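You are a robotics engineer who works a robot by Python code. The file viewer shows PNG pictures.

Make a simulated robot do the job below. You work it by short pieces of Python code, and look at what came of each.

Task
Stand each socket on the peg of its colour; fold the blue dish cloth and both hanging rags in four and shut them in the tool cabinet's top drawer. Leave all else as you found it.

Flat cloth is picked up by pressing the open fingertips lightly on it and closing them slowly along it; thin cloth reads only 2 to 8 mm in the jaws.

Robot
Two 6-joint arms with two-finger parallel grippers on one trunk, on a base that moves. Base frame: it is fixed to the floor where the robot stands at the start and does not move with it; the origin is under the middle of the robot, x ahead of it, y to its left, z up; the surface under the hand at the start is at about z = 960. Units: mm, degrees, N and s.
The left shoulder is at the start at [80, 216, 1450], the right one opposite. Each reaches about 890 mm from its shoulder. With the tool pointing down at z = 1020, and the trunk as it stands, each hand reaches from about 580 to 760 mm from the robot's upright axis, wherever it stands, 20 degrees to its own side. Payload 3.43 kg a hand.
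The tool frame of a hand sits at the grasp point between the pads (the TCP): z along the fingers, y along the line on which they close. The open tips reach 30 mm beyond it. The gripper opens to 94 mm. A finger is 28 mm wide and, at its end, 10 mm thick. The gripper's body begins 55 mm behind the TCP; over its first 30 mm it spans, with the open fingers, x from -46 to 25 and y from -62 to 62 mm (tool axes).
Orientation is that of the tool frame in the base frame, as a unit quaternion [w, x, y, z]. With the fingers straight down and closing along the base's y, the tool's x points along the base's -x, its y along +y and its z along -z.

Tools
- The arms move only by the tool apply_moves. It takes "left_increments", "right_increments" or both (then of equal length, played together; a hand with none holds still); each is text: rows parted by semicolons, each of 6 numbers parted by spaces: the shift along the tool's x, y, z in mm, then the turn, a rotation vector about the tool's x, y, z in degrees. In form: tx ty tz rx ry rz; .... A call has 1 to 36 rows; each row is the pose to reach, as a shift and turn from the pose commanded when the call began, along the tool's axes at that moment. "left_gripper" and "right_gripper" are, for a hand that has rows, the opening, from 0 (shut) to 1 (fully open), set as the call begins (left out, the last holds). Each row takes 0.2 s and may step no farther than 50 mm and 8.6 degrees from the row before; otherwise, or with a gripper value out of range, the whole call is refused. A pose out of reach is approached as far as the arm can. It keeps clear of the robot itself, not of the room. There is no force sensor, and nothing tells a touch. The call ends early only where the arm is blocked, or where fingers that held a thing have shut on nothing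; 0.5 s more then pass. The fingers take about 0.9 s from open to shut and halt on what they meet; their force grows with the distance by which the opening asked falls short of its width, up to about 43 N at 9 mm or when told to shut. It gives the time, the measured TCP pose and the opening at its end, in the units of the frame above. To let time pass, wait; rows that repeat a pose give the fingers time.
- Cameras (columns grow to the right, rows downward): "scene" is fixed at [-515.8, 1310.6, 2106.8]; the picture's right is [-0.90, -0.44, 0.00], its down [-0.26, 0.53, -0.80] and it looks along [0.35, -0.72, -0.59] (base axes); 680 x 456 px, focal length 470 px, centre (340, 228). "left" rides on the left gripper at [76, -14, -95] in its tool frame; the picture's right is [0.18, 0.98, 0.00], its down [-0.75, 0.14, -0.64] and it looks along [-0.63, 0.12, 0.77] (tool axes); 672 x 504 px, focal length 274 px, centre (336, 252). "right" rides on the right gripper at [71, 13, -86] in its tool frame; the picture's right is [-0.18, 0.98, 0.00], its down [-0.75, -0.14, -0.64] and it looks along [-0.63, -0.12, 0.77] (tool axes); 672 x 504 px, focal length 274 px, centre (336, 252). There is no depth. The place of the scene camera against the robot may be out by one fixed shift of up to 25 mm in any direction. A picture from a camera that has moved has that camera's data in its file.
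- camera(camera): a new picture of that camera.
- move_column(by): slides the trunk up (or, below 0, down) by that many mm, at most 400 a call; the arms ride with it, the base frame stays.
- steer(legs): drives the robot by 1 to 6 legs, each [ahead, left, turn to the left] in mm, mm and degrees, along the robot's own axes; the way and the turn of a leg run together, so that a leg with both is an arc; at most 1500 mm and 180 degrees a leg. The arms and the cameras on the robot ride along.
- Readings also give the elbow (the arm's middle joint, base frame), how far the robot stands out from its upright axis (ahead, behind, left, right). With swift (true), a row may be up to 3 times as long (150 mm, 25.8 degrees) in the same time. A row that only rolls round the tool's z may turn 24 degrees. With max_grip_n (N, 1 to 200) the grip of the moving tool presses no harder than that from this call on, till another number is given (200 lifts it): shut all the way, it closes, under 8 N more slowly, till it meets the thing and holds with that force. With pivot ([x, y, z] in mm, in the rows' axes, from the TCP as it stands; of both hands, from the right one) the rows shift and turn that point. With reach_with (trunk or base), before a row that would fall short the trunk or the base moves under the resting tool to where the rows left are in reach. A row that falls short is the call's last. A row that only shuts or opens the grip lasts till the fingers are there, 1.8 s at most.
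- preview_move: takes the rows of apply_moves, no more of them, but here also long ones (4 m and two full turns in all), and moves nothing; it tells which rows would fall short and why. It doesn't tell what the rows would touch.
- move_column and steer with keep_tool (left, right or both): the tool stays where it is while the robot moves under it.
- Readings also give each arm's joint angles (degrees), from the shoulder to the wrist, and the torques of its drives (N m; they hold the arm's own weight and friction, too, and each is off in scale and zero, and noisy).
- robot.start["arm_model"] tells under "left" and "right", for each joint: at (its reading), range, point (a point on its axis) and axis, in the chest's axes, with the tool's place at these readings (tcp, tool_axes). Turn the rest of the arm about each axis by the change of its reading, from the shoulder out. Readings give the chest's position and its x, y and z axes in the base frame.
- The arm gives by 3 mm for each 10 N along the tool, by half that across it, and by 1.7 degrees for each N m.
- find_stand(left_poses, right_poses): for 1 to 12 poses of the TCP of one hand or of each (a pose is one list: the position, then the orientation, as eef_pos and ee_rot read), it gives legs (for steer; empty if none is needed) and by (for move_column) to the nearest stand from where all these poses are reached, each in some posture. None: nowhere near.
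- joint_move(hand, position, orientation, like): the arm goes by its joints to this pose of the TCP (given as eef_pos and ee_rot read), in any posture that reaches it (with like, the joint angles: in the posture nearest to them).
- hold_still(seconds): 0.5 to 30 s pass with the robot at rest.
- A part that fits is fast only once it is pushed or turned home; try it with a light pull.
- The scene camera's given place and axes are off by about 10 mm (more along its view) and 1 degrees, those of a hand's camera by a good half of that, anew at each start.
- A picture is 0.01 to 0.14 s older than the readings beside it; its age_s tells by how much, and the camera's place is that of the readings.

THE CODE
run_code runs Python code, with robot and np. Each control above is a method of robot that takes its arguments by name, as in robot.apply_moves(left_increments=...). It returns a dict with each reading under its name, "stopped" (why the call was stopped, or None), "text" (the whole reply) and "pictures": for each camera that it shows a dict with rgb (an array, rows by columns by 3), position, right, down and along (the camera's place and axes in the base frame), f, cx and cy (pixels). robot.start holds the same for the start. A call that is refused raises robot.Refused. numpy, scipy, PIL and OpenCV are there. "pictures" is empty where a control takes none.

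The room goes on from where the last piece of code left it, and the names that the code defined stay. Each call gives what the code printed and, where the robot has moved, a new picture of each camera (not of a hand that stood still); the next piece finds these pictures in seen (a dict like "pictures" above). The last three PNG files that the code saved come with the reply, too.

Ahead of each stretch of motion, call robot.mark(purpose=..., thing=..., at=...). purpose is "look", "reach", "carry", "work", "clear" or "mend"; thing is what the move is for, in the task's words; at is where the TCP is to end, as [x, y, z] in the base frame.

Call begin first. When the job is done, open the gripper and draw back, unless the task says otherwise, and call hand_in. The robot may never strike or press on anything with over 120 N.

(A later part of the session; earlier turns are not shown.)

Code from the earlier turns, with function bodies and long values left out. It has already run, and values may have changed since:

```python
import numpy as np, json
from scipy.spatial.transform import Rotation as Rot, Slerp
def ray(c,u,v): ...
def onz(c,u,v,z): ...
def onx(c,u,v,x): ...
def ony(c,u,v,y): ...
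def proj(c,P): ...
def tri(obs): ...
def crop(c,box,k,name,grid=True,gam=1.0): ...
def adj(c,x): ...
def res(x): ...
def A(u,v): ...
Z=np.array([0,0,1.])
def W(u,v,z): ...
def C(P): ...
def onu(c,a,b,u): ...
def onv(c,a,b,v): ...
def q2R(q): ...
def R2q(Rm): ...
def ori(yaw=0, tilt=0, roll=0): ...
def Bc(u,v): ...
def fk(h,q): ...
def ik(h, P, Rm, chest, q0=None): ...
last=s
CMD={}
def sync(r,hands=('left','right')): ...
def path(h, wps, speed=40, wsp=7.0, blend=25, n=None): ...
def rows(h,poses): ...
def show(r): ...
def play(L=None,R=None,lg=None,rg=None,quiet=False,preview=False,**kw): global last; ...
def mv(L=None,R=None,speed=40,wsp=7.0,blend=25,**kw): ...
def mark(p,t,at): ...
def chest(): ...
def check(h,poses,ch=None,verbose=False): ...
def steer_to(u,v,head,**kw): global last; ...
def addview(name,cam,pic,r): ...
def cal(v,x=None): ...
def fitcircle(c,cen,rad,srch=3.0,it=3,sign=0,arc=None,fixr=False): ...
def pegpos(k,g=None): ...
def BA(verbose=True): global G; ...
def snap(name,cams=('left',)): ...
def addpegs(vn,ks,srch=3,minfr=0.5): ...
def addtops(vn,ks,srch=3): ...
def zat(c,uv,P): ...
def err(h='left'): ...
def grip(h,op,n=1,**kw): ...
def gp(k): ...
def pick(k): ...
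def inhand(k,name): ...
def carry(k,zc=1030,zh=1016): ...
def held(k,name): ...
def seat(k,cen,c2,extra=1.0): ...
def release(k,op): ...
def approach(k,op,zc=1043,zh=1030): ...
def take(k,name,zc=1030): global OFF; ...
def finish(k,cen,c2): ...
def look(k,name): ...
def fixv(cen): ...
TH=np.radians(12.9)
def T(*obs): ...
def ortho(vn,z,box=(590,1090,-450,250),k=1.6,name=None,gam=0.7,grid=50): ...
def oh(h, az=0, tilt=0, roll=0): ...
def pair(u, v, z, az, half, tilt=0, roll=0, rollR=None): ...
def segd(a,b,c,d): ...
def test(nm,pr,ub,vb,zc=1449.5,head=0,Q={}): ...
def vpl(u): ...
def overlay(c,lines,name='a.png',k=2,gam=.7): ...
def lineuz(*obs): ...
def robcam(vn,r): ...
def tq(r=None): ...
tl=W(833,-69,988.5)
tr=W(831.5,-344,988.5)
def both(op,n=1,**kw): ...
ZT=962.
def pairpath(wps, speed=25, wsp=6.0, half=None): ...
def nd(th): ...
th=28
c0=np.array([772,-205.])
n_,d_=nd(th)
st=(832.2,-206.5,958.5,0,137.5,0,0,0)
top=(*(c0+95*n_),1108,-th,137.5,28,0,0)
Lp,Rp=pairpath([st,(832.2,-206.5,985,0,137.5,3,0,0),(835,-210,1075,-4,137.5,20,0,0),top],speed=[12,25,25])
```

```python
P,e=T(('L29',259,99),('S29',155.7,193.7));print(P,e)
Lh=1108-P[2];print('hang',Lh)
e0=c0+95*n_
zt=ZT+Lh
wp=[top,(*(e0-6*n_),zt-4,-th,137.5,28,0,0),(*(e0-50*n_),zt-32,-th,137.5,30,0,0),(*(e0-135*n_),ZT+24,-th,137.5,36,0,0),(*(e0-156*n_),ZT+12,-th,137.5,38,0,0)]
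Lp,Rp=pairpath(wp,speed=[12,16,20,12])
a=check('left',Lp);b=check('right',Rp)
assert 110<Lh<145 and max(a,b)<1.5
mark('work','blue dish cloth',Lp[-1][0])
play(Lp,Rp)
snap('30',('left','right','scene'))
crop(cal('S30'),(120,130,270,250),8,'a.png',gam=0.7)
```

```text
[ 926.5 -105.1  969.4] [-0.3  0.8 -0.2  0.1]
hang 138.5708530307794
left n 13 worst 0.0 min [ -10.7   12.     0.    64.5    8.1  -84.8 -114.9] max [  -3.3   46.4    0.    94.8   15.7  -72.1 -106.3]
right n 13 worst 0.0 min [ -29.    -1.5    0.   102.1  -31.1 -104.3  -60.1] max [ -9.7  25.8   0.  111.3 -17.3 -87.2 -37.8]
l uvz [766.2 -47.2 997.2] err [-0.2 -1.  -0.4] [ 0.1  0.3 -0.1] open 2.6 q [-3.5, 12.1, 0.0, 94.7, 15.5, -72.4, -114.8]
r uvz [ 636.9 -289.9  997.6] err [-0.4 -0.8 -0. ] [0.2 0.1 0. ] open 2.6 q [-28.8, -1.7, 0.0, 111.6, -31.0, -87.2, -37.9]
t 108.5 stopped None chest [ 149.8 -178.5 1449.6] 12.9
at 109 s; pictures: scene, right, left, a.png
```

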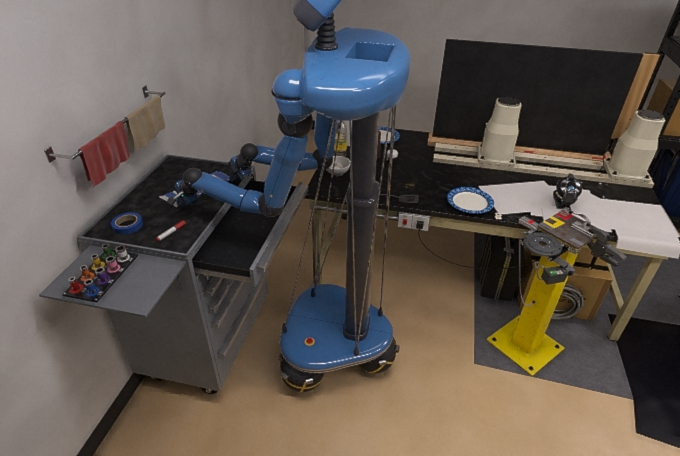

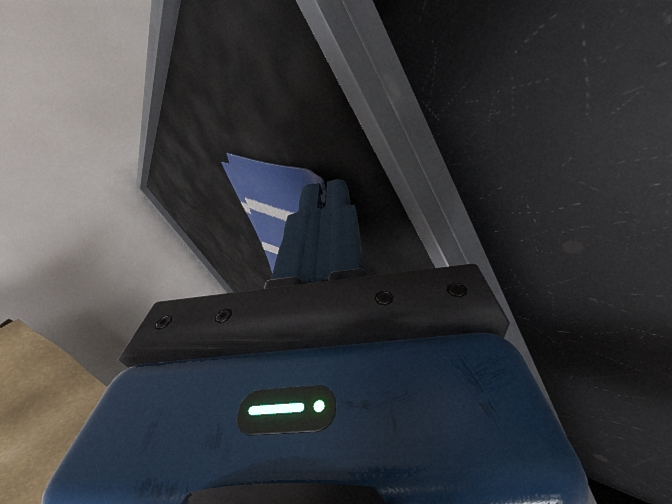

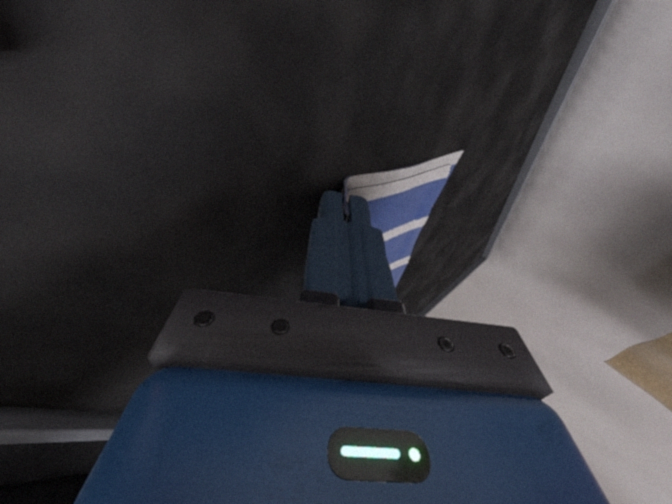

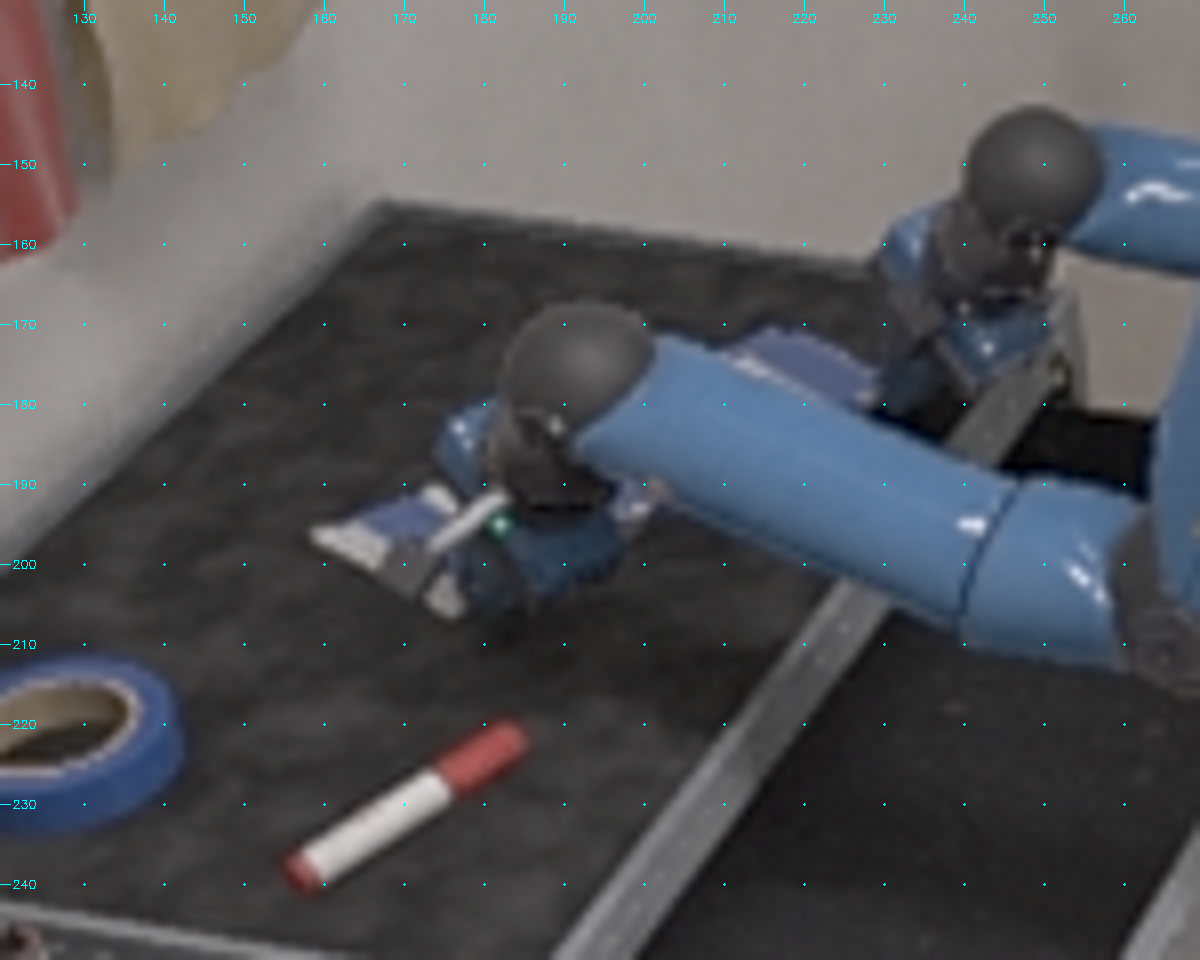

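```python
end=wp[-1]
mark('clear','blue dish cloth',CMD['left'][0]+Z*35)
both(14,quiet=True,max_grip_n=200)
e1=np.array(end[:2])
az2=90-th
wp2=[end,(*(e1-20*n_),end[2]+26,-th,137.5,36,0,0),(*(e1-5*n_),ZT+70,-th+15,130,22,4,0),(*c0,ZT+65,az2,62,0,20,0)]
Lp,Rp=pairpath(wp2,speed=[14,30,40],wsp=7.5)
a=check('left',Lp);b=check('right',Rp)
for i in range(0,len(Lp),3): test(str(i),{'left':Lp[i],'right':Rp[i]},150,-178.5)
assert max(a,b)<1.5
play(Lp[:3],Rp[:3],preview=True)
```

```text
left n 16 worst 0.0 min [ -22.9   11.5    0.    97.6    1.8 -106.7 -114.4] max [ -2.9  19.9   0.  106.2  15.3 -75.3  -4.6]
right n 16 worst 0.0 min [ -29.8   -1.5    0.    51.   -30.8 -104.7 -137. ] max [-10.8  49.3   0.  117.3   3.2 -90.1 -38.4]
0 | l e0 q[-3, 12, 98, 15, -75, -114] | r e0 q[-30, -1, 114, -31, -90, -38] | arms 250 rods 93 wrists [[650, 16, 1172], [521, -227, 1172]]
3 | l e0 q[-5, 14, 104, 9, -91, -103] | r e0 q[-22, 4, 117, -19, -99, -55] | arms 268 rods 100 wrists [[651, 1, 1225], [558, -259, 1225]]
6 | l e0 q[-9, 17, 106, 4, -103, -81] | r e0 q[-13, 17, 106, -5, -105, -78] | arms 251 rods 155 wrists [[652, -32, 1253], [647, -297, 1254]]
9 | l e0 q[-14, 17, 106, 2, -107, -56] | r e0 q[-11, 29, 88, 2, -105, -99] | arms 222 rods 155 wrists [[644, -68, 1255], [727, -299, 1259]]
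12 | l e0 q[-19, 18, 104, 3, -105, -30] | r e0 q[-12, 40, 69, 3, -103, -118] | arms 191 rods 152 wrists [[643, -104, 1254], [790, -274, 1262]]
15 | l e0 q[-23, 20, 100, 2, -100, -5] | r e0 q[-15, 49, 51, 0, -100, -137] | arms 137 rods 152 wrists [[646, -138, 1248], [827, -234, 1262]]
every row is in reach
at 109 s; pictures: scene, right, left
```

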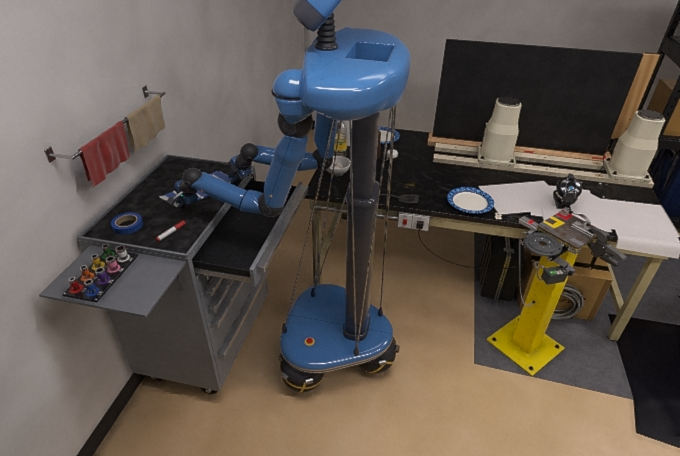

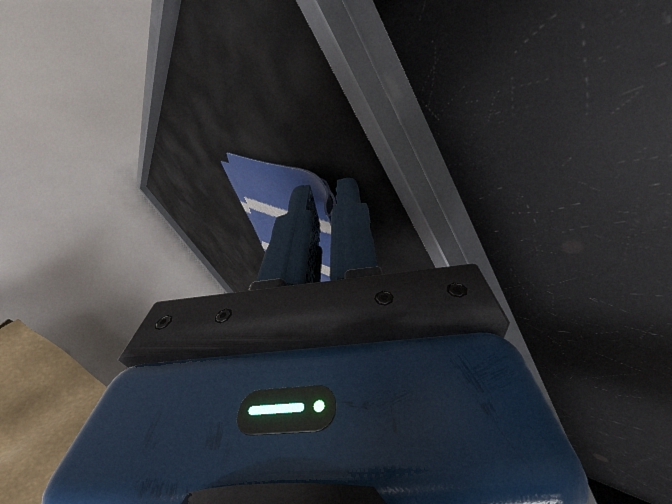

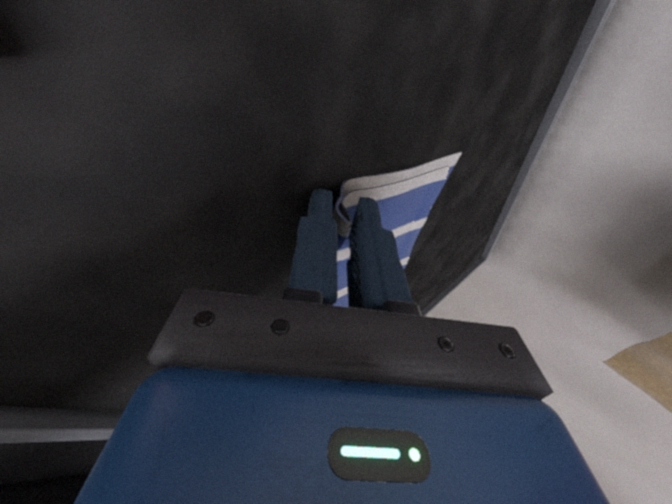

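```python
play(Lp[:3],Rp[:3],quiet=True);snap('31',('left','right','scene'))
mark('reach','blue dish cloth',Lp[-1][0]-Z*65)
play(Lp[3:],Rp[3:],lg=64,rg=64);snap('32',('left','right','scene'))
bx=(600,940,-400,0)
ortho('L32',963,box=bx,k=2.5,name='a.png');ortho('R32',963,box=bx,k=2.5,name='b.png');ortho('S31',963,box=bx,k=2.5,name='c.png');
```

```text
l uvz [ 708.8 -172.2 1054.4] err [ 0.6 -1.1 -0.8] [ 0.2 -0.   0.2] open 64.1 q [-23.1, 20.1, 0.0, 99.7, 1.4, -99.9, -4.3]
r uvz [ 827.  -234.2 1056.4] err [ 0.2 -0.1 -0.6] [-0.1  0.4  0.3] open 63.4 q [-14.9, 49.6, 0.0, 50.4, -0.1, -100.4, -137.4]
t 113.6 stopped None chest [ 150.2 -178.2 1449.6] 12.9
at 114 s; pictures: scene, right, left, a.png, b.png, c.png
```

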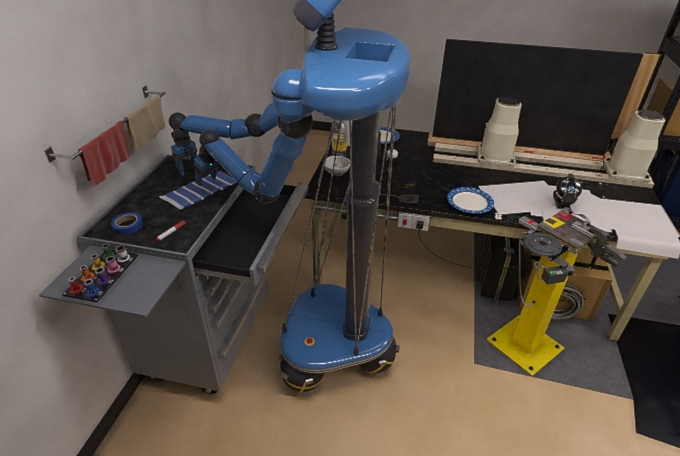

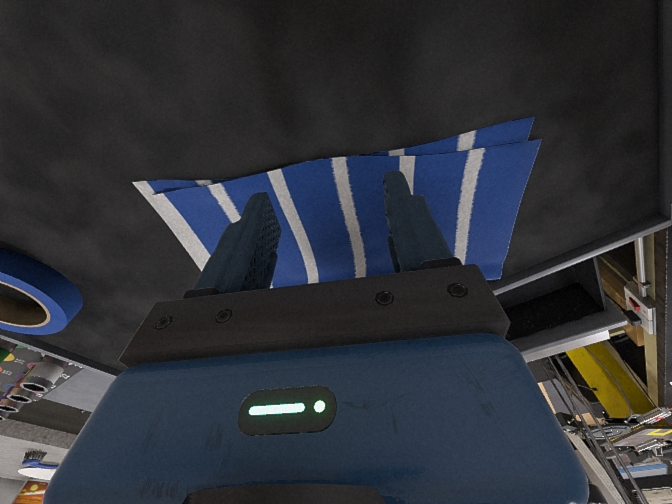

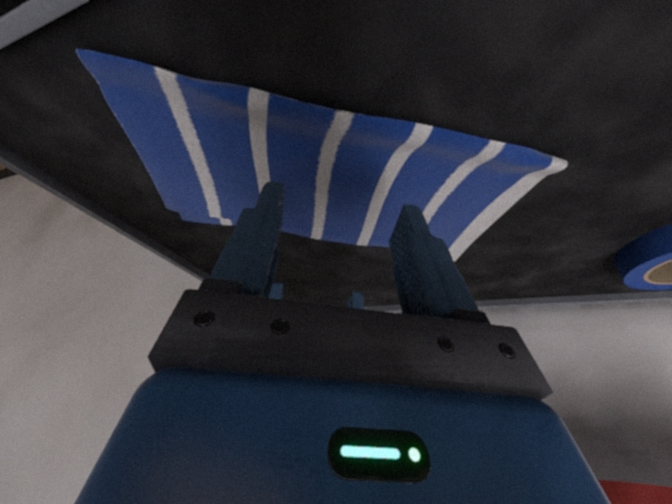

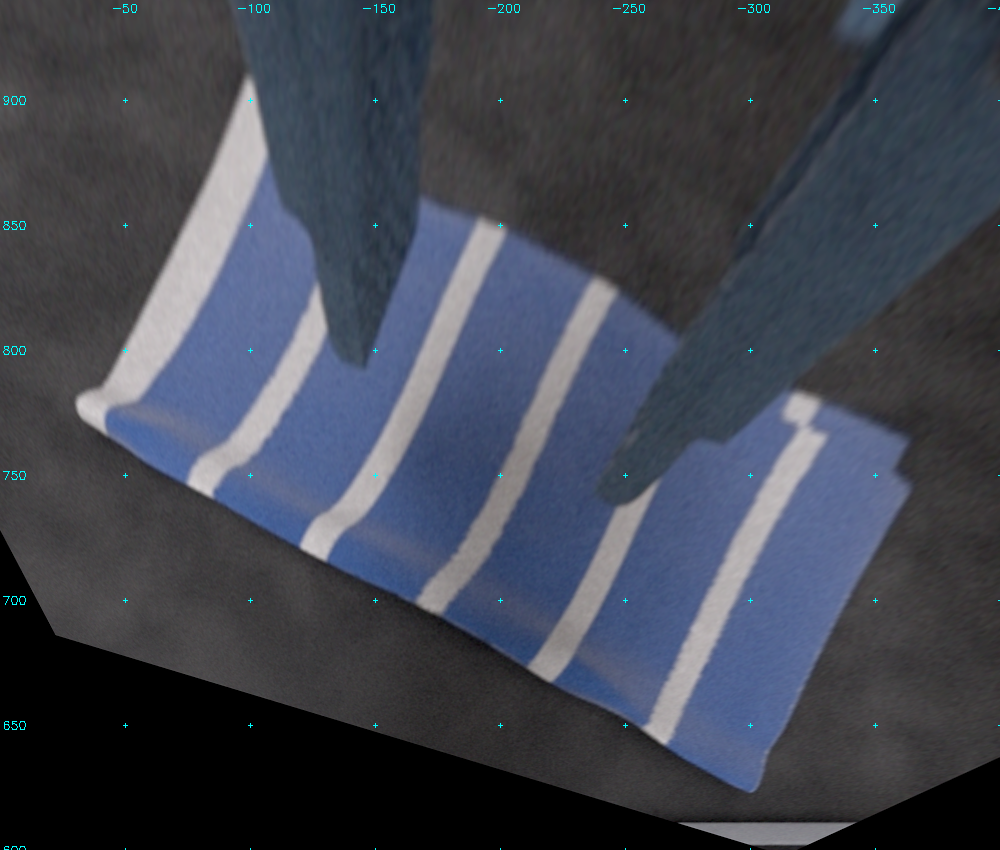

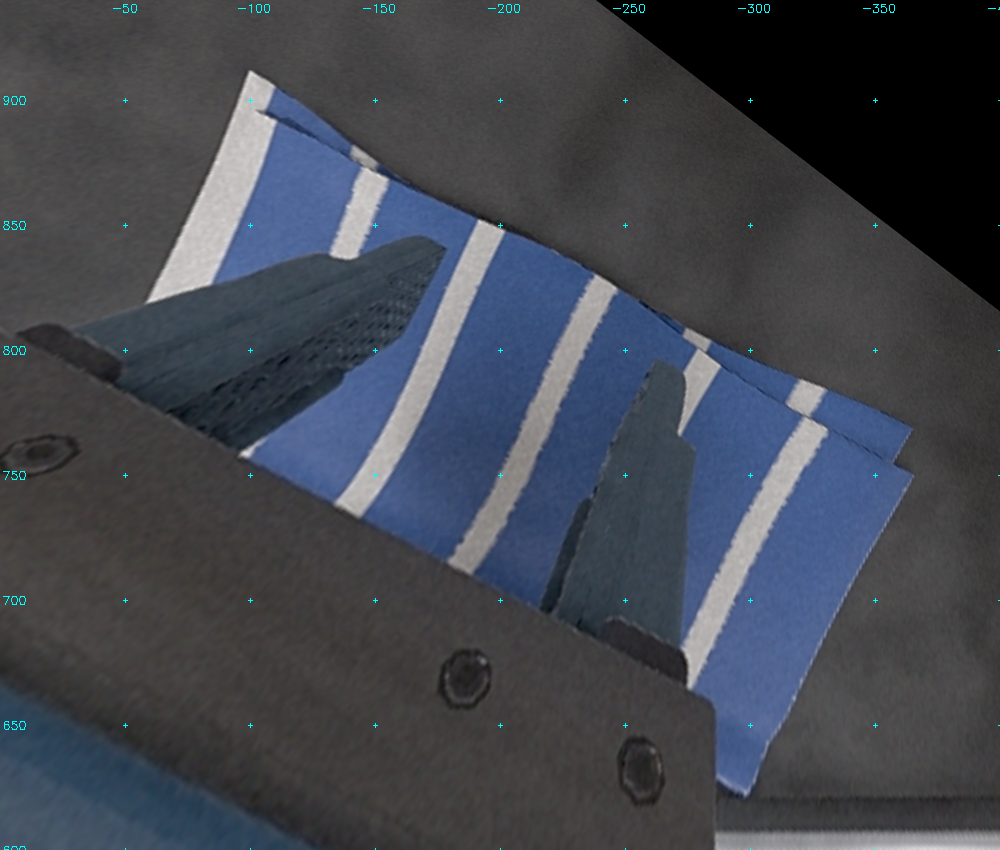

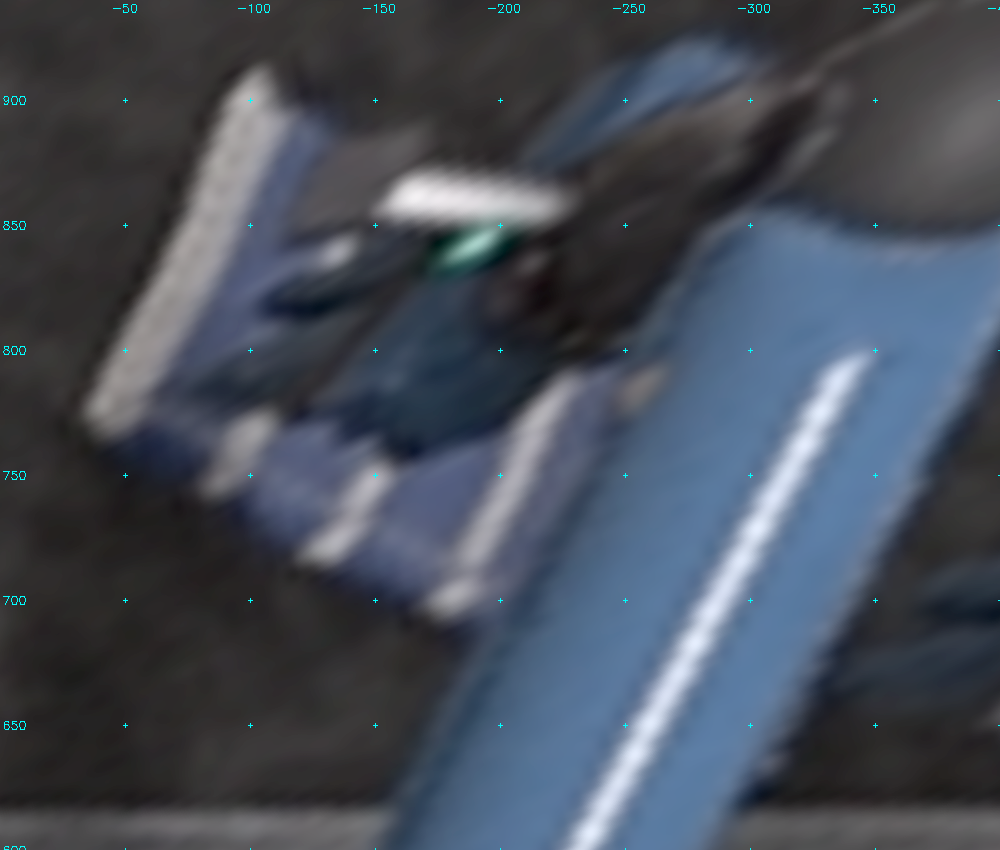

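```python
def tippose(h,u,v,z,az,tilt,roll):
    Rm=oh(h,az,tilt,roll);return (W(u,v,z)-30*Rm[:,2],Rm)
n_,d_=nd(27.5);az2=62.5;RL=15
a_=np.array([698,-169.])+22*n_;b_=np.array([833,-231.])-18*n_
# put both on one line through the middle
mid=(a_+b_)/2;half=np.linalg.norm(b_-a_)/2;print(mid,half)
def pinch2poses(mid,half,az,z,RL=15,RR=0):
    a=np.radians(az);lat=np.array([-np.sin(a),np.cos(a)])
    return tippose('left',*(mid+half*lat),z+13.4*np.sin(np.radians(RL)),az,0,RL),tippose('right',*(mid-half*lat),z+13.4*np.sin(np.radians(RR)),az,0,RR)
gl,gr=pinch2poses(mid,half,az2,960.3,RL)
test('p2',{'left':gl,'right':gr},150,-178.5)
Lp=path('left',[(gl[0]+Z*14,gl[1]),gl],speed=[28,7],blend=0,n=5);Rp=path('right',[(gr[0]+Z*14,gr[1]),gr],speed=[28,7],blend=0,n=5)
r=play(Lp,Rp,preview=True)
if 'every row' in r['text']:
    tq();mark('reach','blue dish cloth',gl[0]);play(Lp,Rp);tq();snap('33',('left','right'))
```

```text
[ 767.3 -200.9] 54.311623709914635
p2 | l e0 q[-23, 20, 89, 1, -94, -4] | r e0 q[-16, 47, 43, 0, -90, -136] | arms 118 rods 153 wrists [[665, -148, 1191], [815, -226, 1195]]
every row is in reach
torques L [0.33, 10.26, -0.53, 5.08, -0.35, 0.29, 0.01] R [-1.77, 18.62, -0.18, 7.44, 0.06, 0.12, -0.04]
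l uvz [ 711.6 -172.6  995. ] err [-0.6 -0.4  2.3] [-0.2 -0.2 -0.2] open 64.1 q [-23.0, 20.4, 0.0, 88.7, 1.3, -94.0, -4.5]
r uvz [ 815.  -226.2  993.2] err [-0.5 -0.2  2.9] [-0.  -0.4  0.1] open 63.4 q [-15.9, 47.1, 0.0, 43.7, -0.1, -90.5, -136.6]
t 114.9 stopped None chest [ 148.2 -178.4 1449.8] 12.9
torques L [0.16, 8.38, -0.63, 4.13, -0.15, -0.05, -0.08] R [-2.39, 14.94, -0.15, 5.46, 0.08, 0.01, -0.08]
at 115 s; pictures: scene, right, left
```

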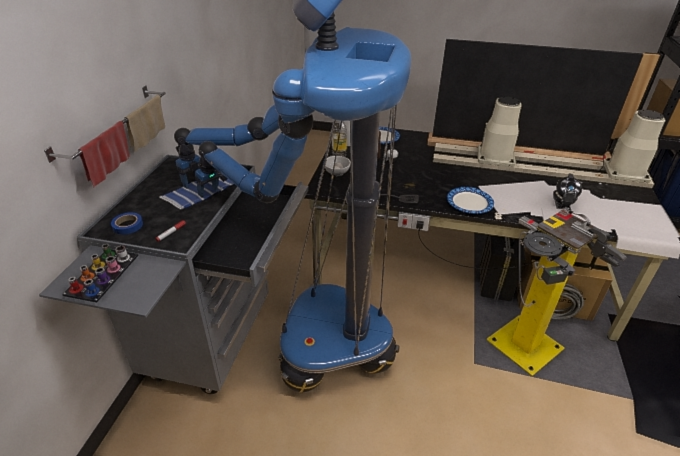

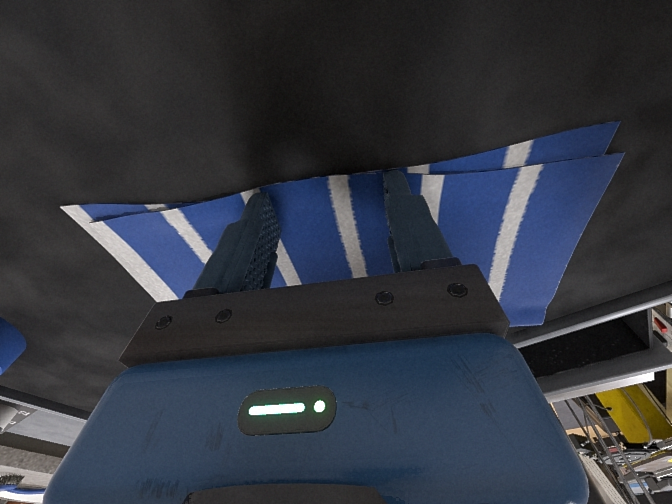

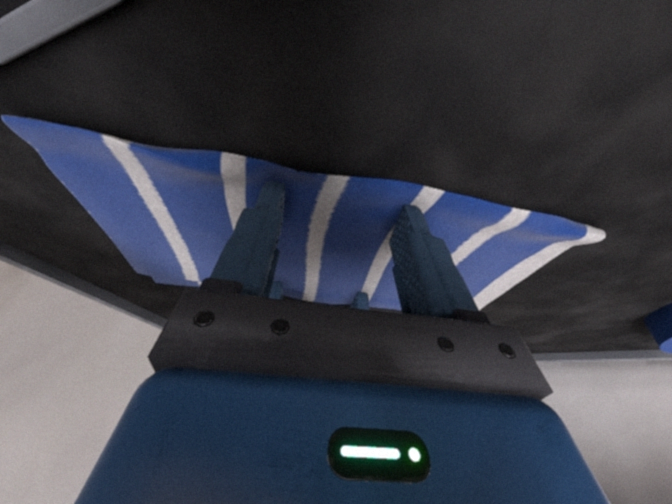

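```python
mark('work','blue dish cloth',gl[0])
both(0,max_grip_n=7);tq()
snap('34',('left','right'))
crop(cal('L34'),(200,110,480,310),4,'a.png',gam=0.7);crop(cal('R34'),(200,110,480,310),4,'b.png',gam=0.7)
```

```text
l uvz [ 711.8 -172.9  995.2] err [-0.4 -0.6  2.5] [-0.2 -0.2 -0.2] open 3.8 q [-23.0, 20.4, 0.0, 88.9, 1.4, -94.0, -4.5]
r uvz [ 815.1 -226.2  993.2] err [-0.4 -0.2  2.9] [ 0.2 -0.2  0. ] open 9.6 q [-15.9, 47.2, 0.0, 43.6, 0.1, -90.6, -136.5]
t 119.8 stopped None chest [ 148.5 -178.5 1449.6] 12.9
torques L [0.55, 8.11, -0.69, 4.76, -0.57, -0.24, -0.03] R [-1.54, 14.82, -0.12, 5.79, -0.1, 0.37, -0.06]
at 120 s; pictures: scene, right, left, a.png, b.png
```

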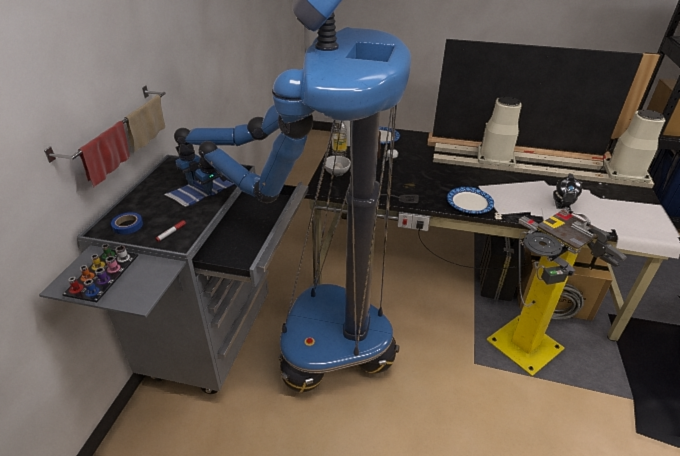

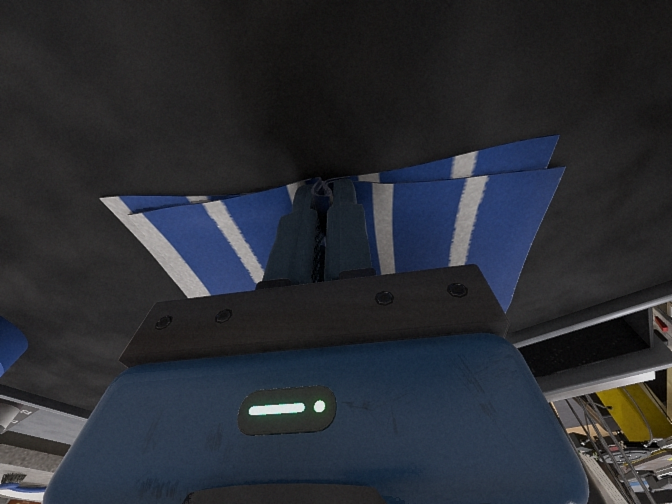

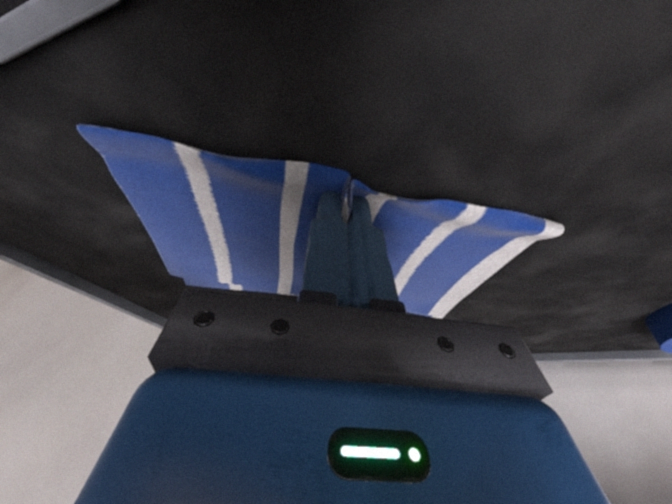

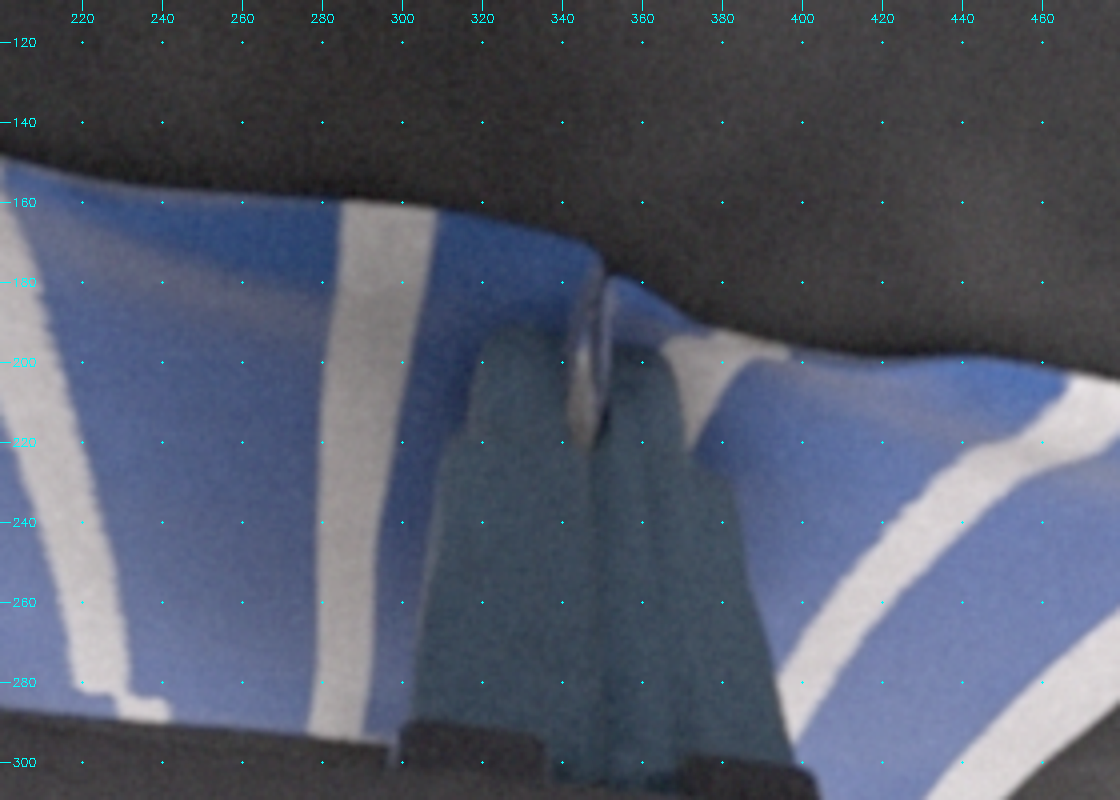

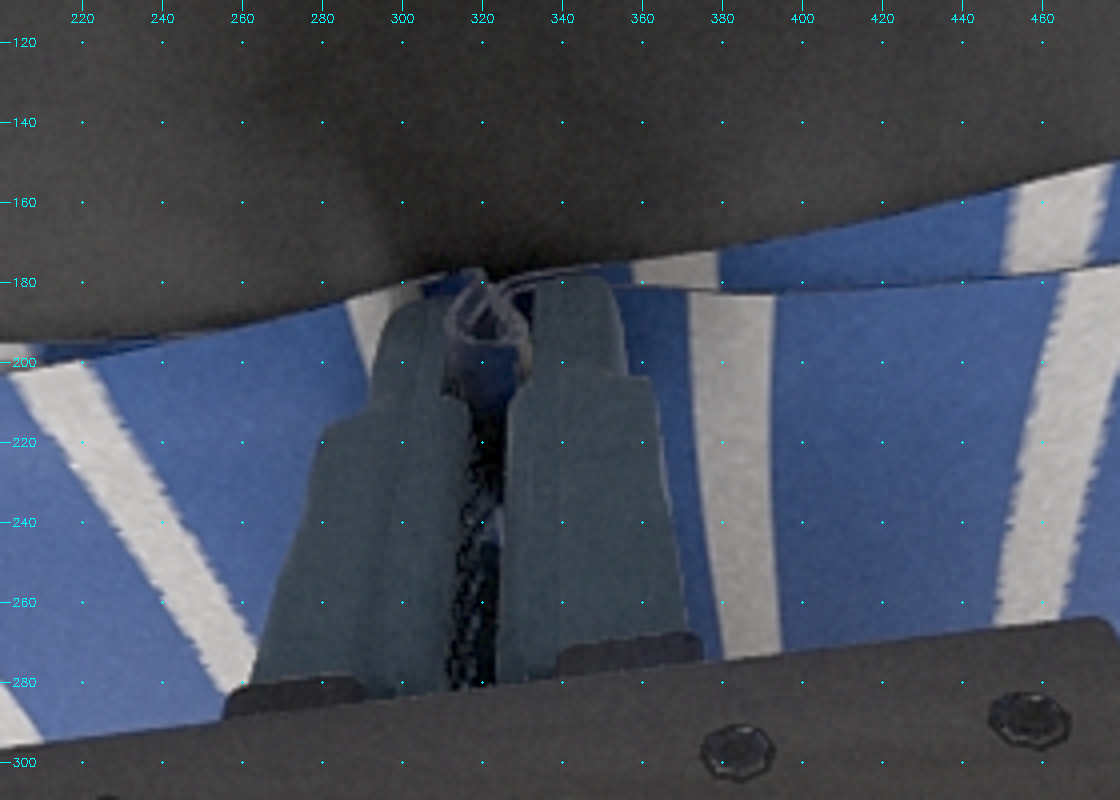

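```python
crop(cal('R25'),(440,0,672,400),3,'a.png',gam=0.4);crop(cal('L25'),(0,0,232,400),3,'b.png',gam=0.4)
```

```text
at 120 s; pictures: a.png, b.png
```

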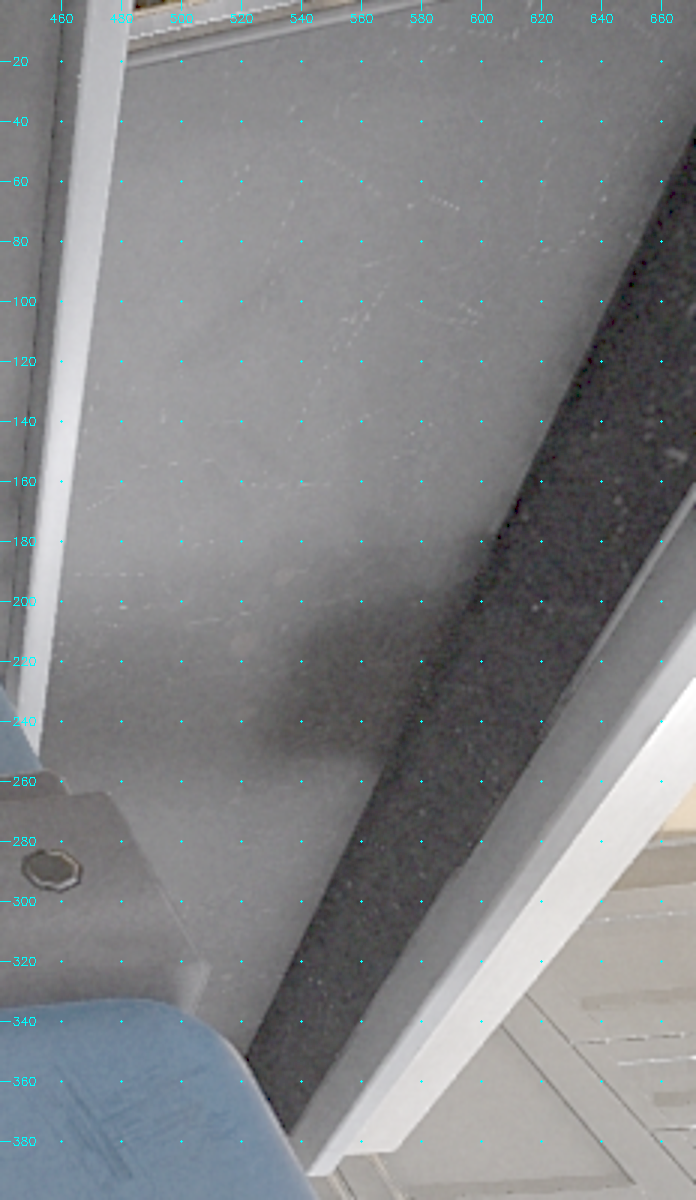

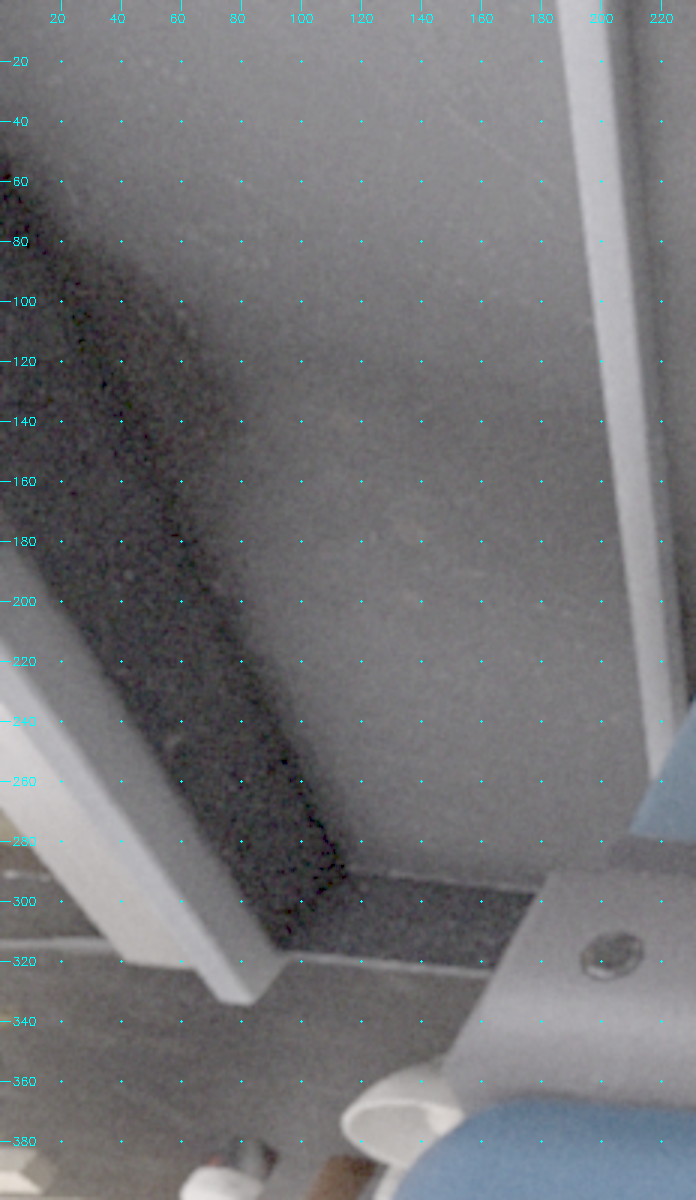

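```python
for uu in(373,377):
    print(uu,'floor R',C(onu(cal('R25'),620,149,uu)),C(onu(cal('R25'),540,314,uu)),'corner L',C(onu(cal('L25'),116,290,uu)),'walltop',C(onu(cal('L25'),95,317,uu)))
print('front top',C(onz(cal('R25'),660,199,933)),C(onz(cal('R25'),660,222,933)),C(onz(cal('L25'),83,334,933)),C(onz(cal('L25'),73,333,933)))
print('right wall top seen from above',C(onz(cal('R25'),520,12,915)),C(onz(cal('R25'),520,14.5,855)))
def test(nm,pr,ub,vb,zc=1449.5,head=0):
    ch=(W(ub,vb,zc),np.degrees(TH)+head);o={};txt=nm
    for h in pr:
        q0=np.array([0,30,0,80,0,-90,(-90)],float);o[h]=best=ik(h,*pr[h],ch,q0);txt+=' | %s e%.0f q%s'%(h[0],best[1],np.round(best[0][[0,1,3,4,5,6]]).astype(int).tolist())
    Rc=Rot.from_euler('z',ch[1],degrees=True).as_matrix()
    rods=[(ch[0]*[1,1,0]+Rc@[203,134,350],ch[0]*[1,1,0]+Rc@[20,40,1300]),(ch[0]*[1,1,0]+Rc@[160,-165,320],ch[0]*[1,1,0]+Rc@[20,-80,1300])]
    sg={h:[(o[h][2][3],o[h][2][5]),(o[h][2][5],pr[h][0]-85*pr[h][1][:,2])] for h in o}
    if len(o)==2: txt+=' | arms %.0f'%min(segd(*a,*b) for a in sg['left'] for b in sg['right'])
    txt+=' rods %.0f'%min(segd(*a,*b) for h in sg for a in sg[h] for b in rods)+' wrists '+str([np.round(C(o[h][2][5])).astype(int).tolist() for h in o])
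    print(txt)
st=(*mid,962,az2,half,0,RL,0)
VS=-295
wp=[st,(*mid,990,az2,half,2,RL,0),(mid[0]-5,mid[1]-3,1085,az2-12,half,14,RL,0),(715,-235,1128,25,half,28,RL,0),(640,-275,1128,0,half,33,RL,0),(570,VS,1122,0,half,36,RL,0),(566,VS,1075,0,half,30,RL,0),(578,VS,1008,0,half,18,RL,0)]
Lp,Rp=pairpath(wp,speed=[12,25,28,28,25,25,25],wsp=7)
check('left',Lp);check('right',Rp)
for i in range(0,len(Lp),3): test(str(i),{'left':Lp[i],'right':Rp[i]},150,-178.5)
test('end',pair(425,VS,872,0,half,12,RL,0),150,-178.5)
e=pair(425,VS,872,0,half,12,RL,0)
play(Lp+[e['left']],Rp+[e['right']],preview=True);
```

```text
373 floor R [ 373.  -251.8  840.5] [373.   68.7 841.2] corner L [ 373.  -413.2  842. ] walltop [ 373.  -414.9  898. ]
377 floor R [ 377.  -254.   844.8] [377.   62.3 845.5] corner L [ 377.  -407.8  846.2] walltop [ 377.  -409.4  901.5]
front top [ 398.  -240.3  933. ] [ 382.8 -210.6  933. ] [ 380.6 -407.5  933. ] [ 367.2 -407.2  933. ]
right wall top seen from above [ 556.8 -407.2  915. ] [ 527.3 -401.6  855. ]
left n 22 worst 0.0 min [ -45.1    2.5    0.    89.5  -14.3 -110.   -61.1] max [-23.4  24.7   0.  133.    1.3 -95.4  -4.2]
right n 22 worst 4.6 min [ -15.7  -10.2    0.    46.4   -7.7 -110.8 -136.7] max [ -8.8  46.7   0.  147.   10.4 -92.6 -81.6]
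0 | l e0 q[-23, 21, 90, 0, -96, -4] | r e0 q[-16, 46, 47, 1, -93, -137] | arms 117 rods 194 wrists [[664, -151, 1201], [814, -229, 1209]]
3 | l e0 q[-25, 23, 97, -5, -104, -10] | r e0 q[-14, 42, 66, 5, -102, -132] | arms 121 rods 198 wrists [[653, -164, 1255], [796, -255, 1263]]
6 | l e0 q[-28, 24, 106, -12, -110, -24] | r e0 q[-11, 35, 88, 10, -109, -121] | arms 138 rods 198 wrists [[627, -176, 1309], [747, -295, 1317]]
9 | l e0 q[-32, 20, 116, -14, -109, -42] | r e0 q[-9, 24, 112, 9, -110, -104] | arms 138 rods 175 wrists [[578, -177, 1326], [654, -328, 1333]]
12 | l e0 q[-34, 15, 124, -9, -105, -56] | r e0 q[-11, 11, 131, -1, -111, -89] | arms 138 rods 153 wrists [[533, -165, 1322], [556, -333, 1329]]
15 | l e0 q[-40, 8, 131, -9, -103, -59] | r e0 q[-13, -2, 145, -8, -109, -82] | arms 138 rods 125 wrists [[475, -170, 1312], [470, -340, 1318]]
18 | l e0 q[-44, 2, 130, -9, -100, -54] | r e0 q[-12, -10, 145, -6, -105, -81] | arms 138 rods 122 wrists [[451, -180, 1278], [447, -349, 1284]]
21 | l e0 q[-38, 4, 117, 1, -98, -54] | r e0 q[-9, -7, 130, -3, -106, -82] | arms 138 rods 121 wrists [[508, -180, 1224], [505, -349, 1232]]
end | l e0 q[-56, -15, 112, -1, -78, -36] | r e0 q[-17, -33, 125, -4, -81, -73] | arms 138 rods 105 wrists [[378, -180, 1094], [376, -349, 1102]]
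right hand would fall short: row 17, 18 (row 17: joint 3 at its end (1 is at the shoulder); short by 9.0 mm and 0.0 degrees; another posture of the arm reaches the last pose; with reach_with the robot looks for a place from which the rows are in reach)
at 120 s; pictures: scene
```

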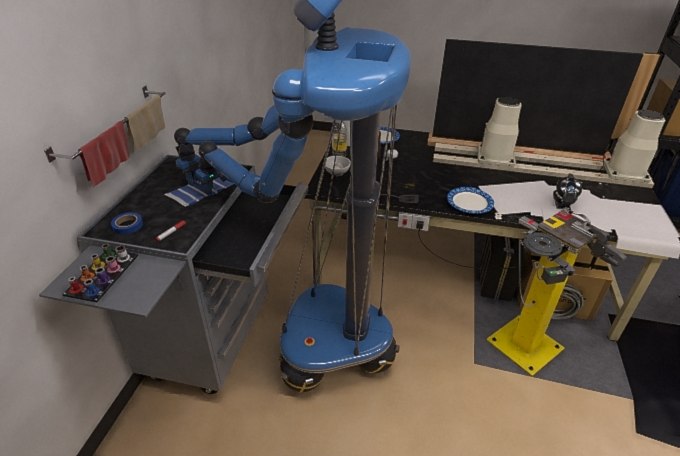

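```python
ZF=845.
wp=[st,(*mid,990,az2,half,2,RL,0),(mid[0]-5,mid[1]-3,1085,az2-12,half,14,RL,0),(715,-235,1122,25,half,27,RL,0)]
wpB=[wp[-1],(645,-272,1122,0,half,30,RL,0),(582,VS,1116,0,half,31,RL,0),(576,VS,1075,0,half,26,RL,0),(584,VS,1000,0,half,16,RL,0)]
Lp,Rp=pairpath(wp,speed=[12,25,28],wsp=7)
LpB,RpB=pairpath(wpB,speed=[26,22,22,22],wsp=7)
r=play(Lp+LpB,Rp+RpB,preview=True)
assert 'every row' in r['text']
mark('carry','blue dish cloth',LpB[-1][0])
play([CMD['left']]+Lp,[CMD['right']]+Rp,lg=0,rg=0,max_grip_n=30)
snap('35',('left','right','scene'))
crop(cal('S35'),(150,120,290,230),8,'a.png',gam=0.7)
```

```text
every row is in reach
l uvz [ 677.2 -184.8 1147.7] err [ 0.4 -0.5 -0.1] [-0.1  0.2 -0.1] open 3.4 q [-31.6, 19.7, 0.0, 116.4, -13.4, -107.7, -44.4]
r uvz [ 725.6 -290.5 1148.4] err [-0.1 -0.5 -0.3] [-0.1  0.  -0.1] open 4.1 q [-8.9, 21.9, 0.0, 114.3, 7.5, -110.0, -101.8]
t 123.3 stopped None chest [ 149.8 -178.5 1449.6] 12.9
at 125 s; pictures: scene, right, left, a.png
```

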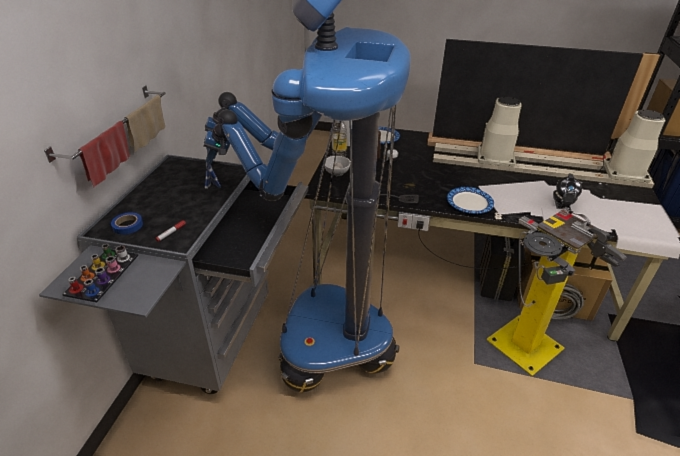

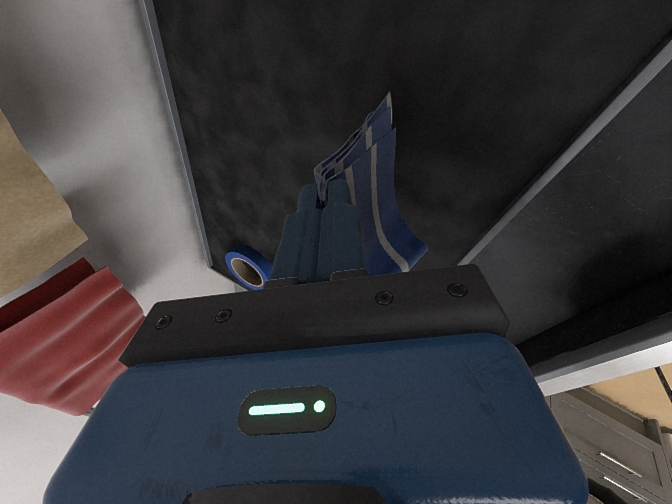

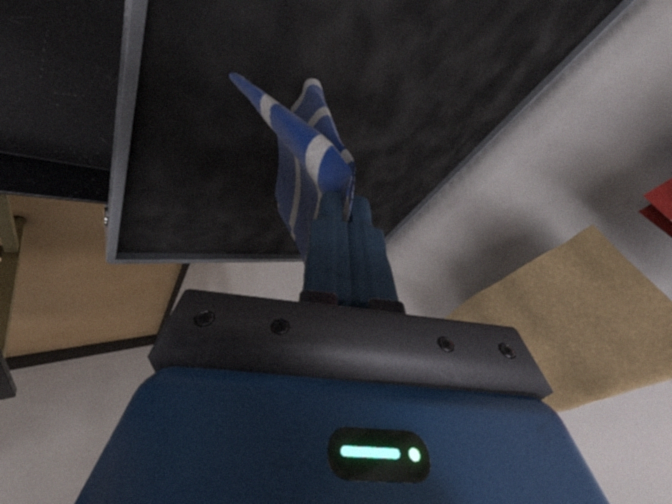

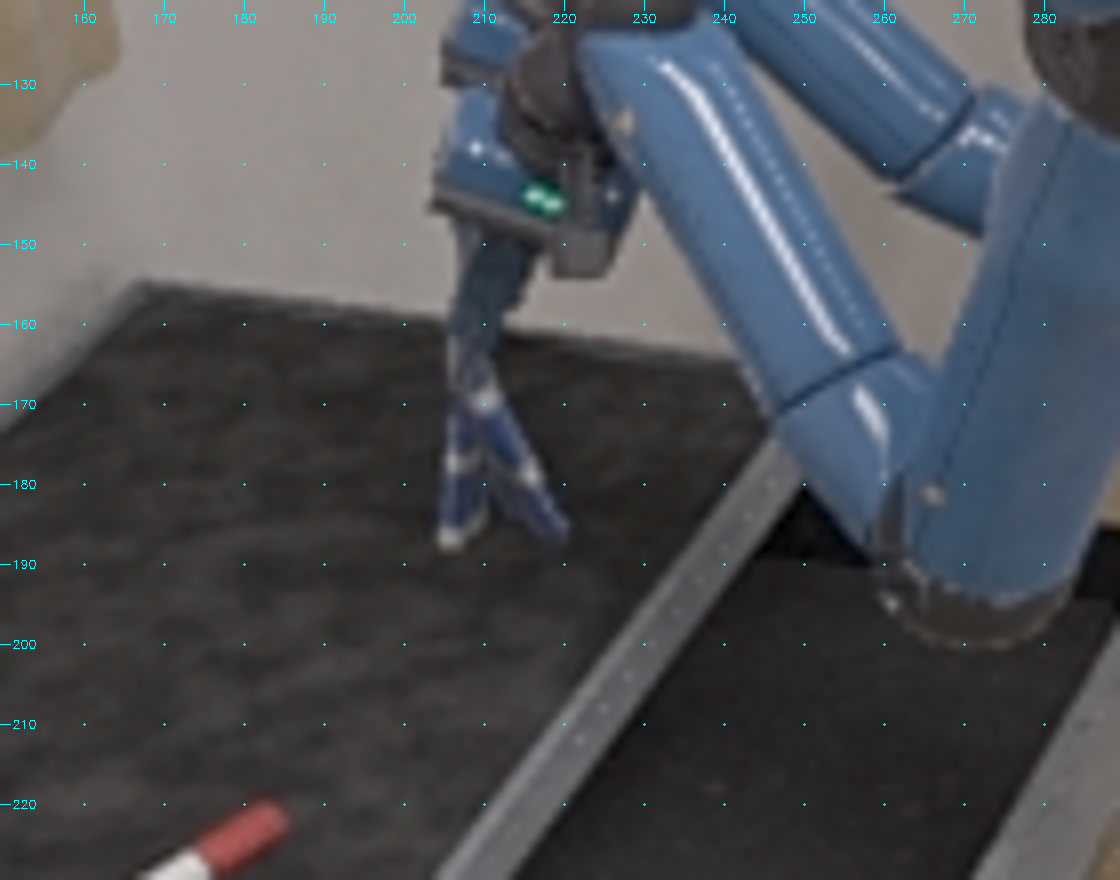

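```python
tipL=C(np.array(last['left_eef_pos'])+30*q2R(last['left_ee_rot'])[:,2]);print('tip',tipL)
for nm,o in(('near',(('L35',230,74),('S35',220,187),('R35',427,248))),('far',(('L35',311,80),('S35',205.5,187.5)))):
    P,e=T(*o);d=P-tipL;a=np.radians(25);print(nm,P,e,'fwd',d[0]*np.cos(a)+d[1]*np.sin(a),'lat',-d[0]*np.sin(a)+d[1]*np.cos(a),'z',d[2])
wpB=[wp[-1],(645,-272,1122,0,half,30,RL,0),(584,VS,1118,0,half,31,RL,0),(578,VS,1075,0,half,25,RL,0),(591,VS,995,0,half,11,RL,0)]
LpB,RpB=pairpath(wpB,speed=[26,22,20,20],wsp=7)
r=play(LpB,RpB,preview=True);assert 'every row' in r['text']
play(LpB,RpB);snap('36',('left','right','scene'))
crop(cal('S36'),(190,140,310,240),9,'a.png',gam=0.6)
```

```text
tip [ 692.3 -186.3 1121.8]
near [ 658.1 -183.8  996.7] [-0.1  1.  -0.2  0.1  0.4  0.3] fwd -30.002626588750275 lat 16.727223289419026 z -125.09037308954032
far [ 713.4 -161.2  999.8] [0.7 0.3 0.1 0.1] fwd 29.747070254440096 lat 13.860708110019244 z -122.05705400550733
every row is in reach
l uvz [ 586.3 -233.3 1023.3] err [ 0.8 -0.4 -0.1] [-0.2  0.2  0.1] open 3.4 q [-34.3, 8.4, 0.0, 110.5, 6.7, -101.4, -54.7]
r uvz [ 585.3 -350.  1023.9] err [ 0.1 -0.7 -0.5] [0.3 0.3 0.3] open 4.1 q [-7.7, -0.9, 0.0, 123.3, -1.2, -111.6, -83.0]
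t 127.9 stopped None chest [ 150.4 -178.5 1449.6] 12.9
at 129 s; pictures: scene, right, left, a.png
```

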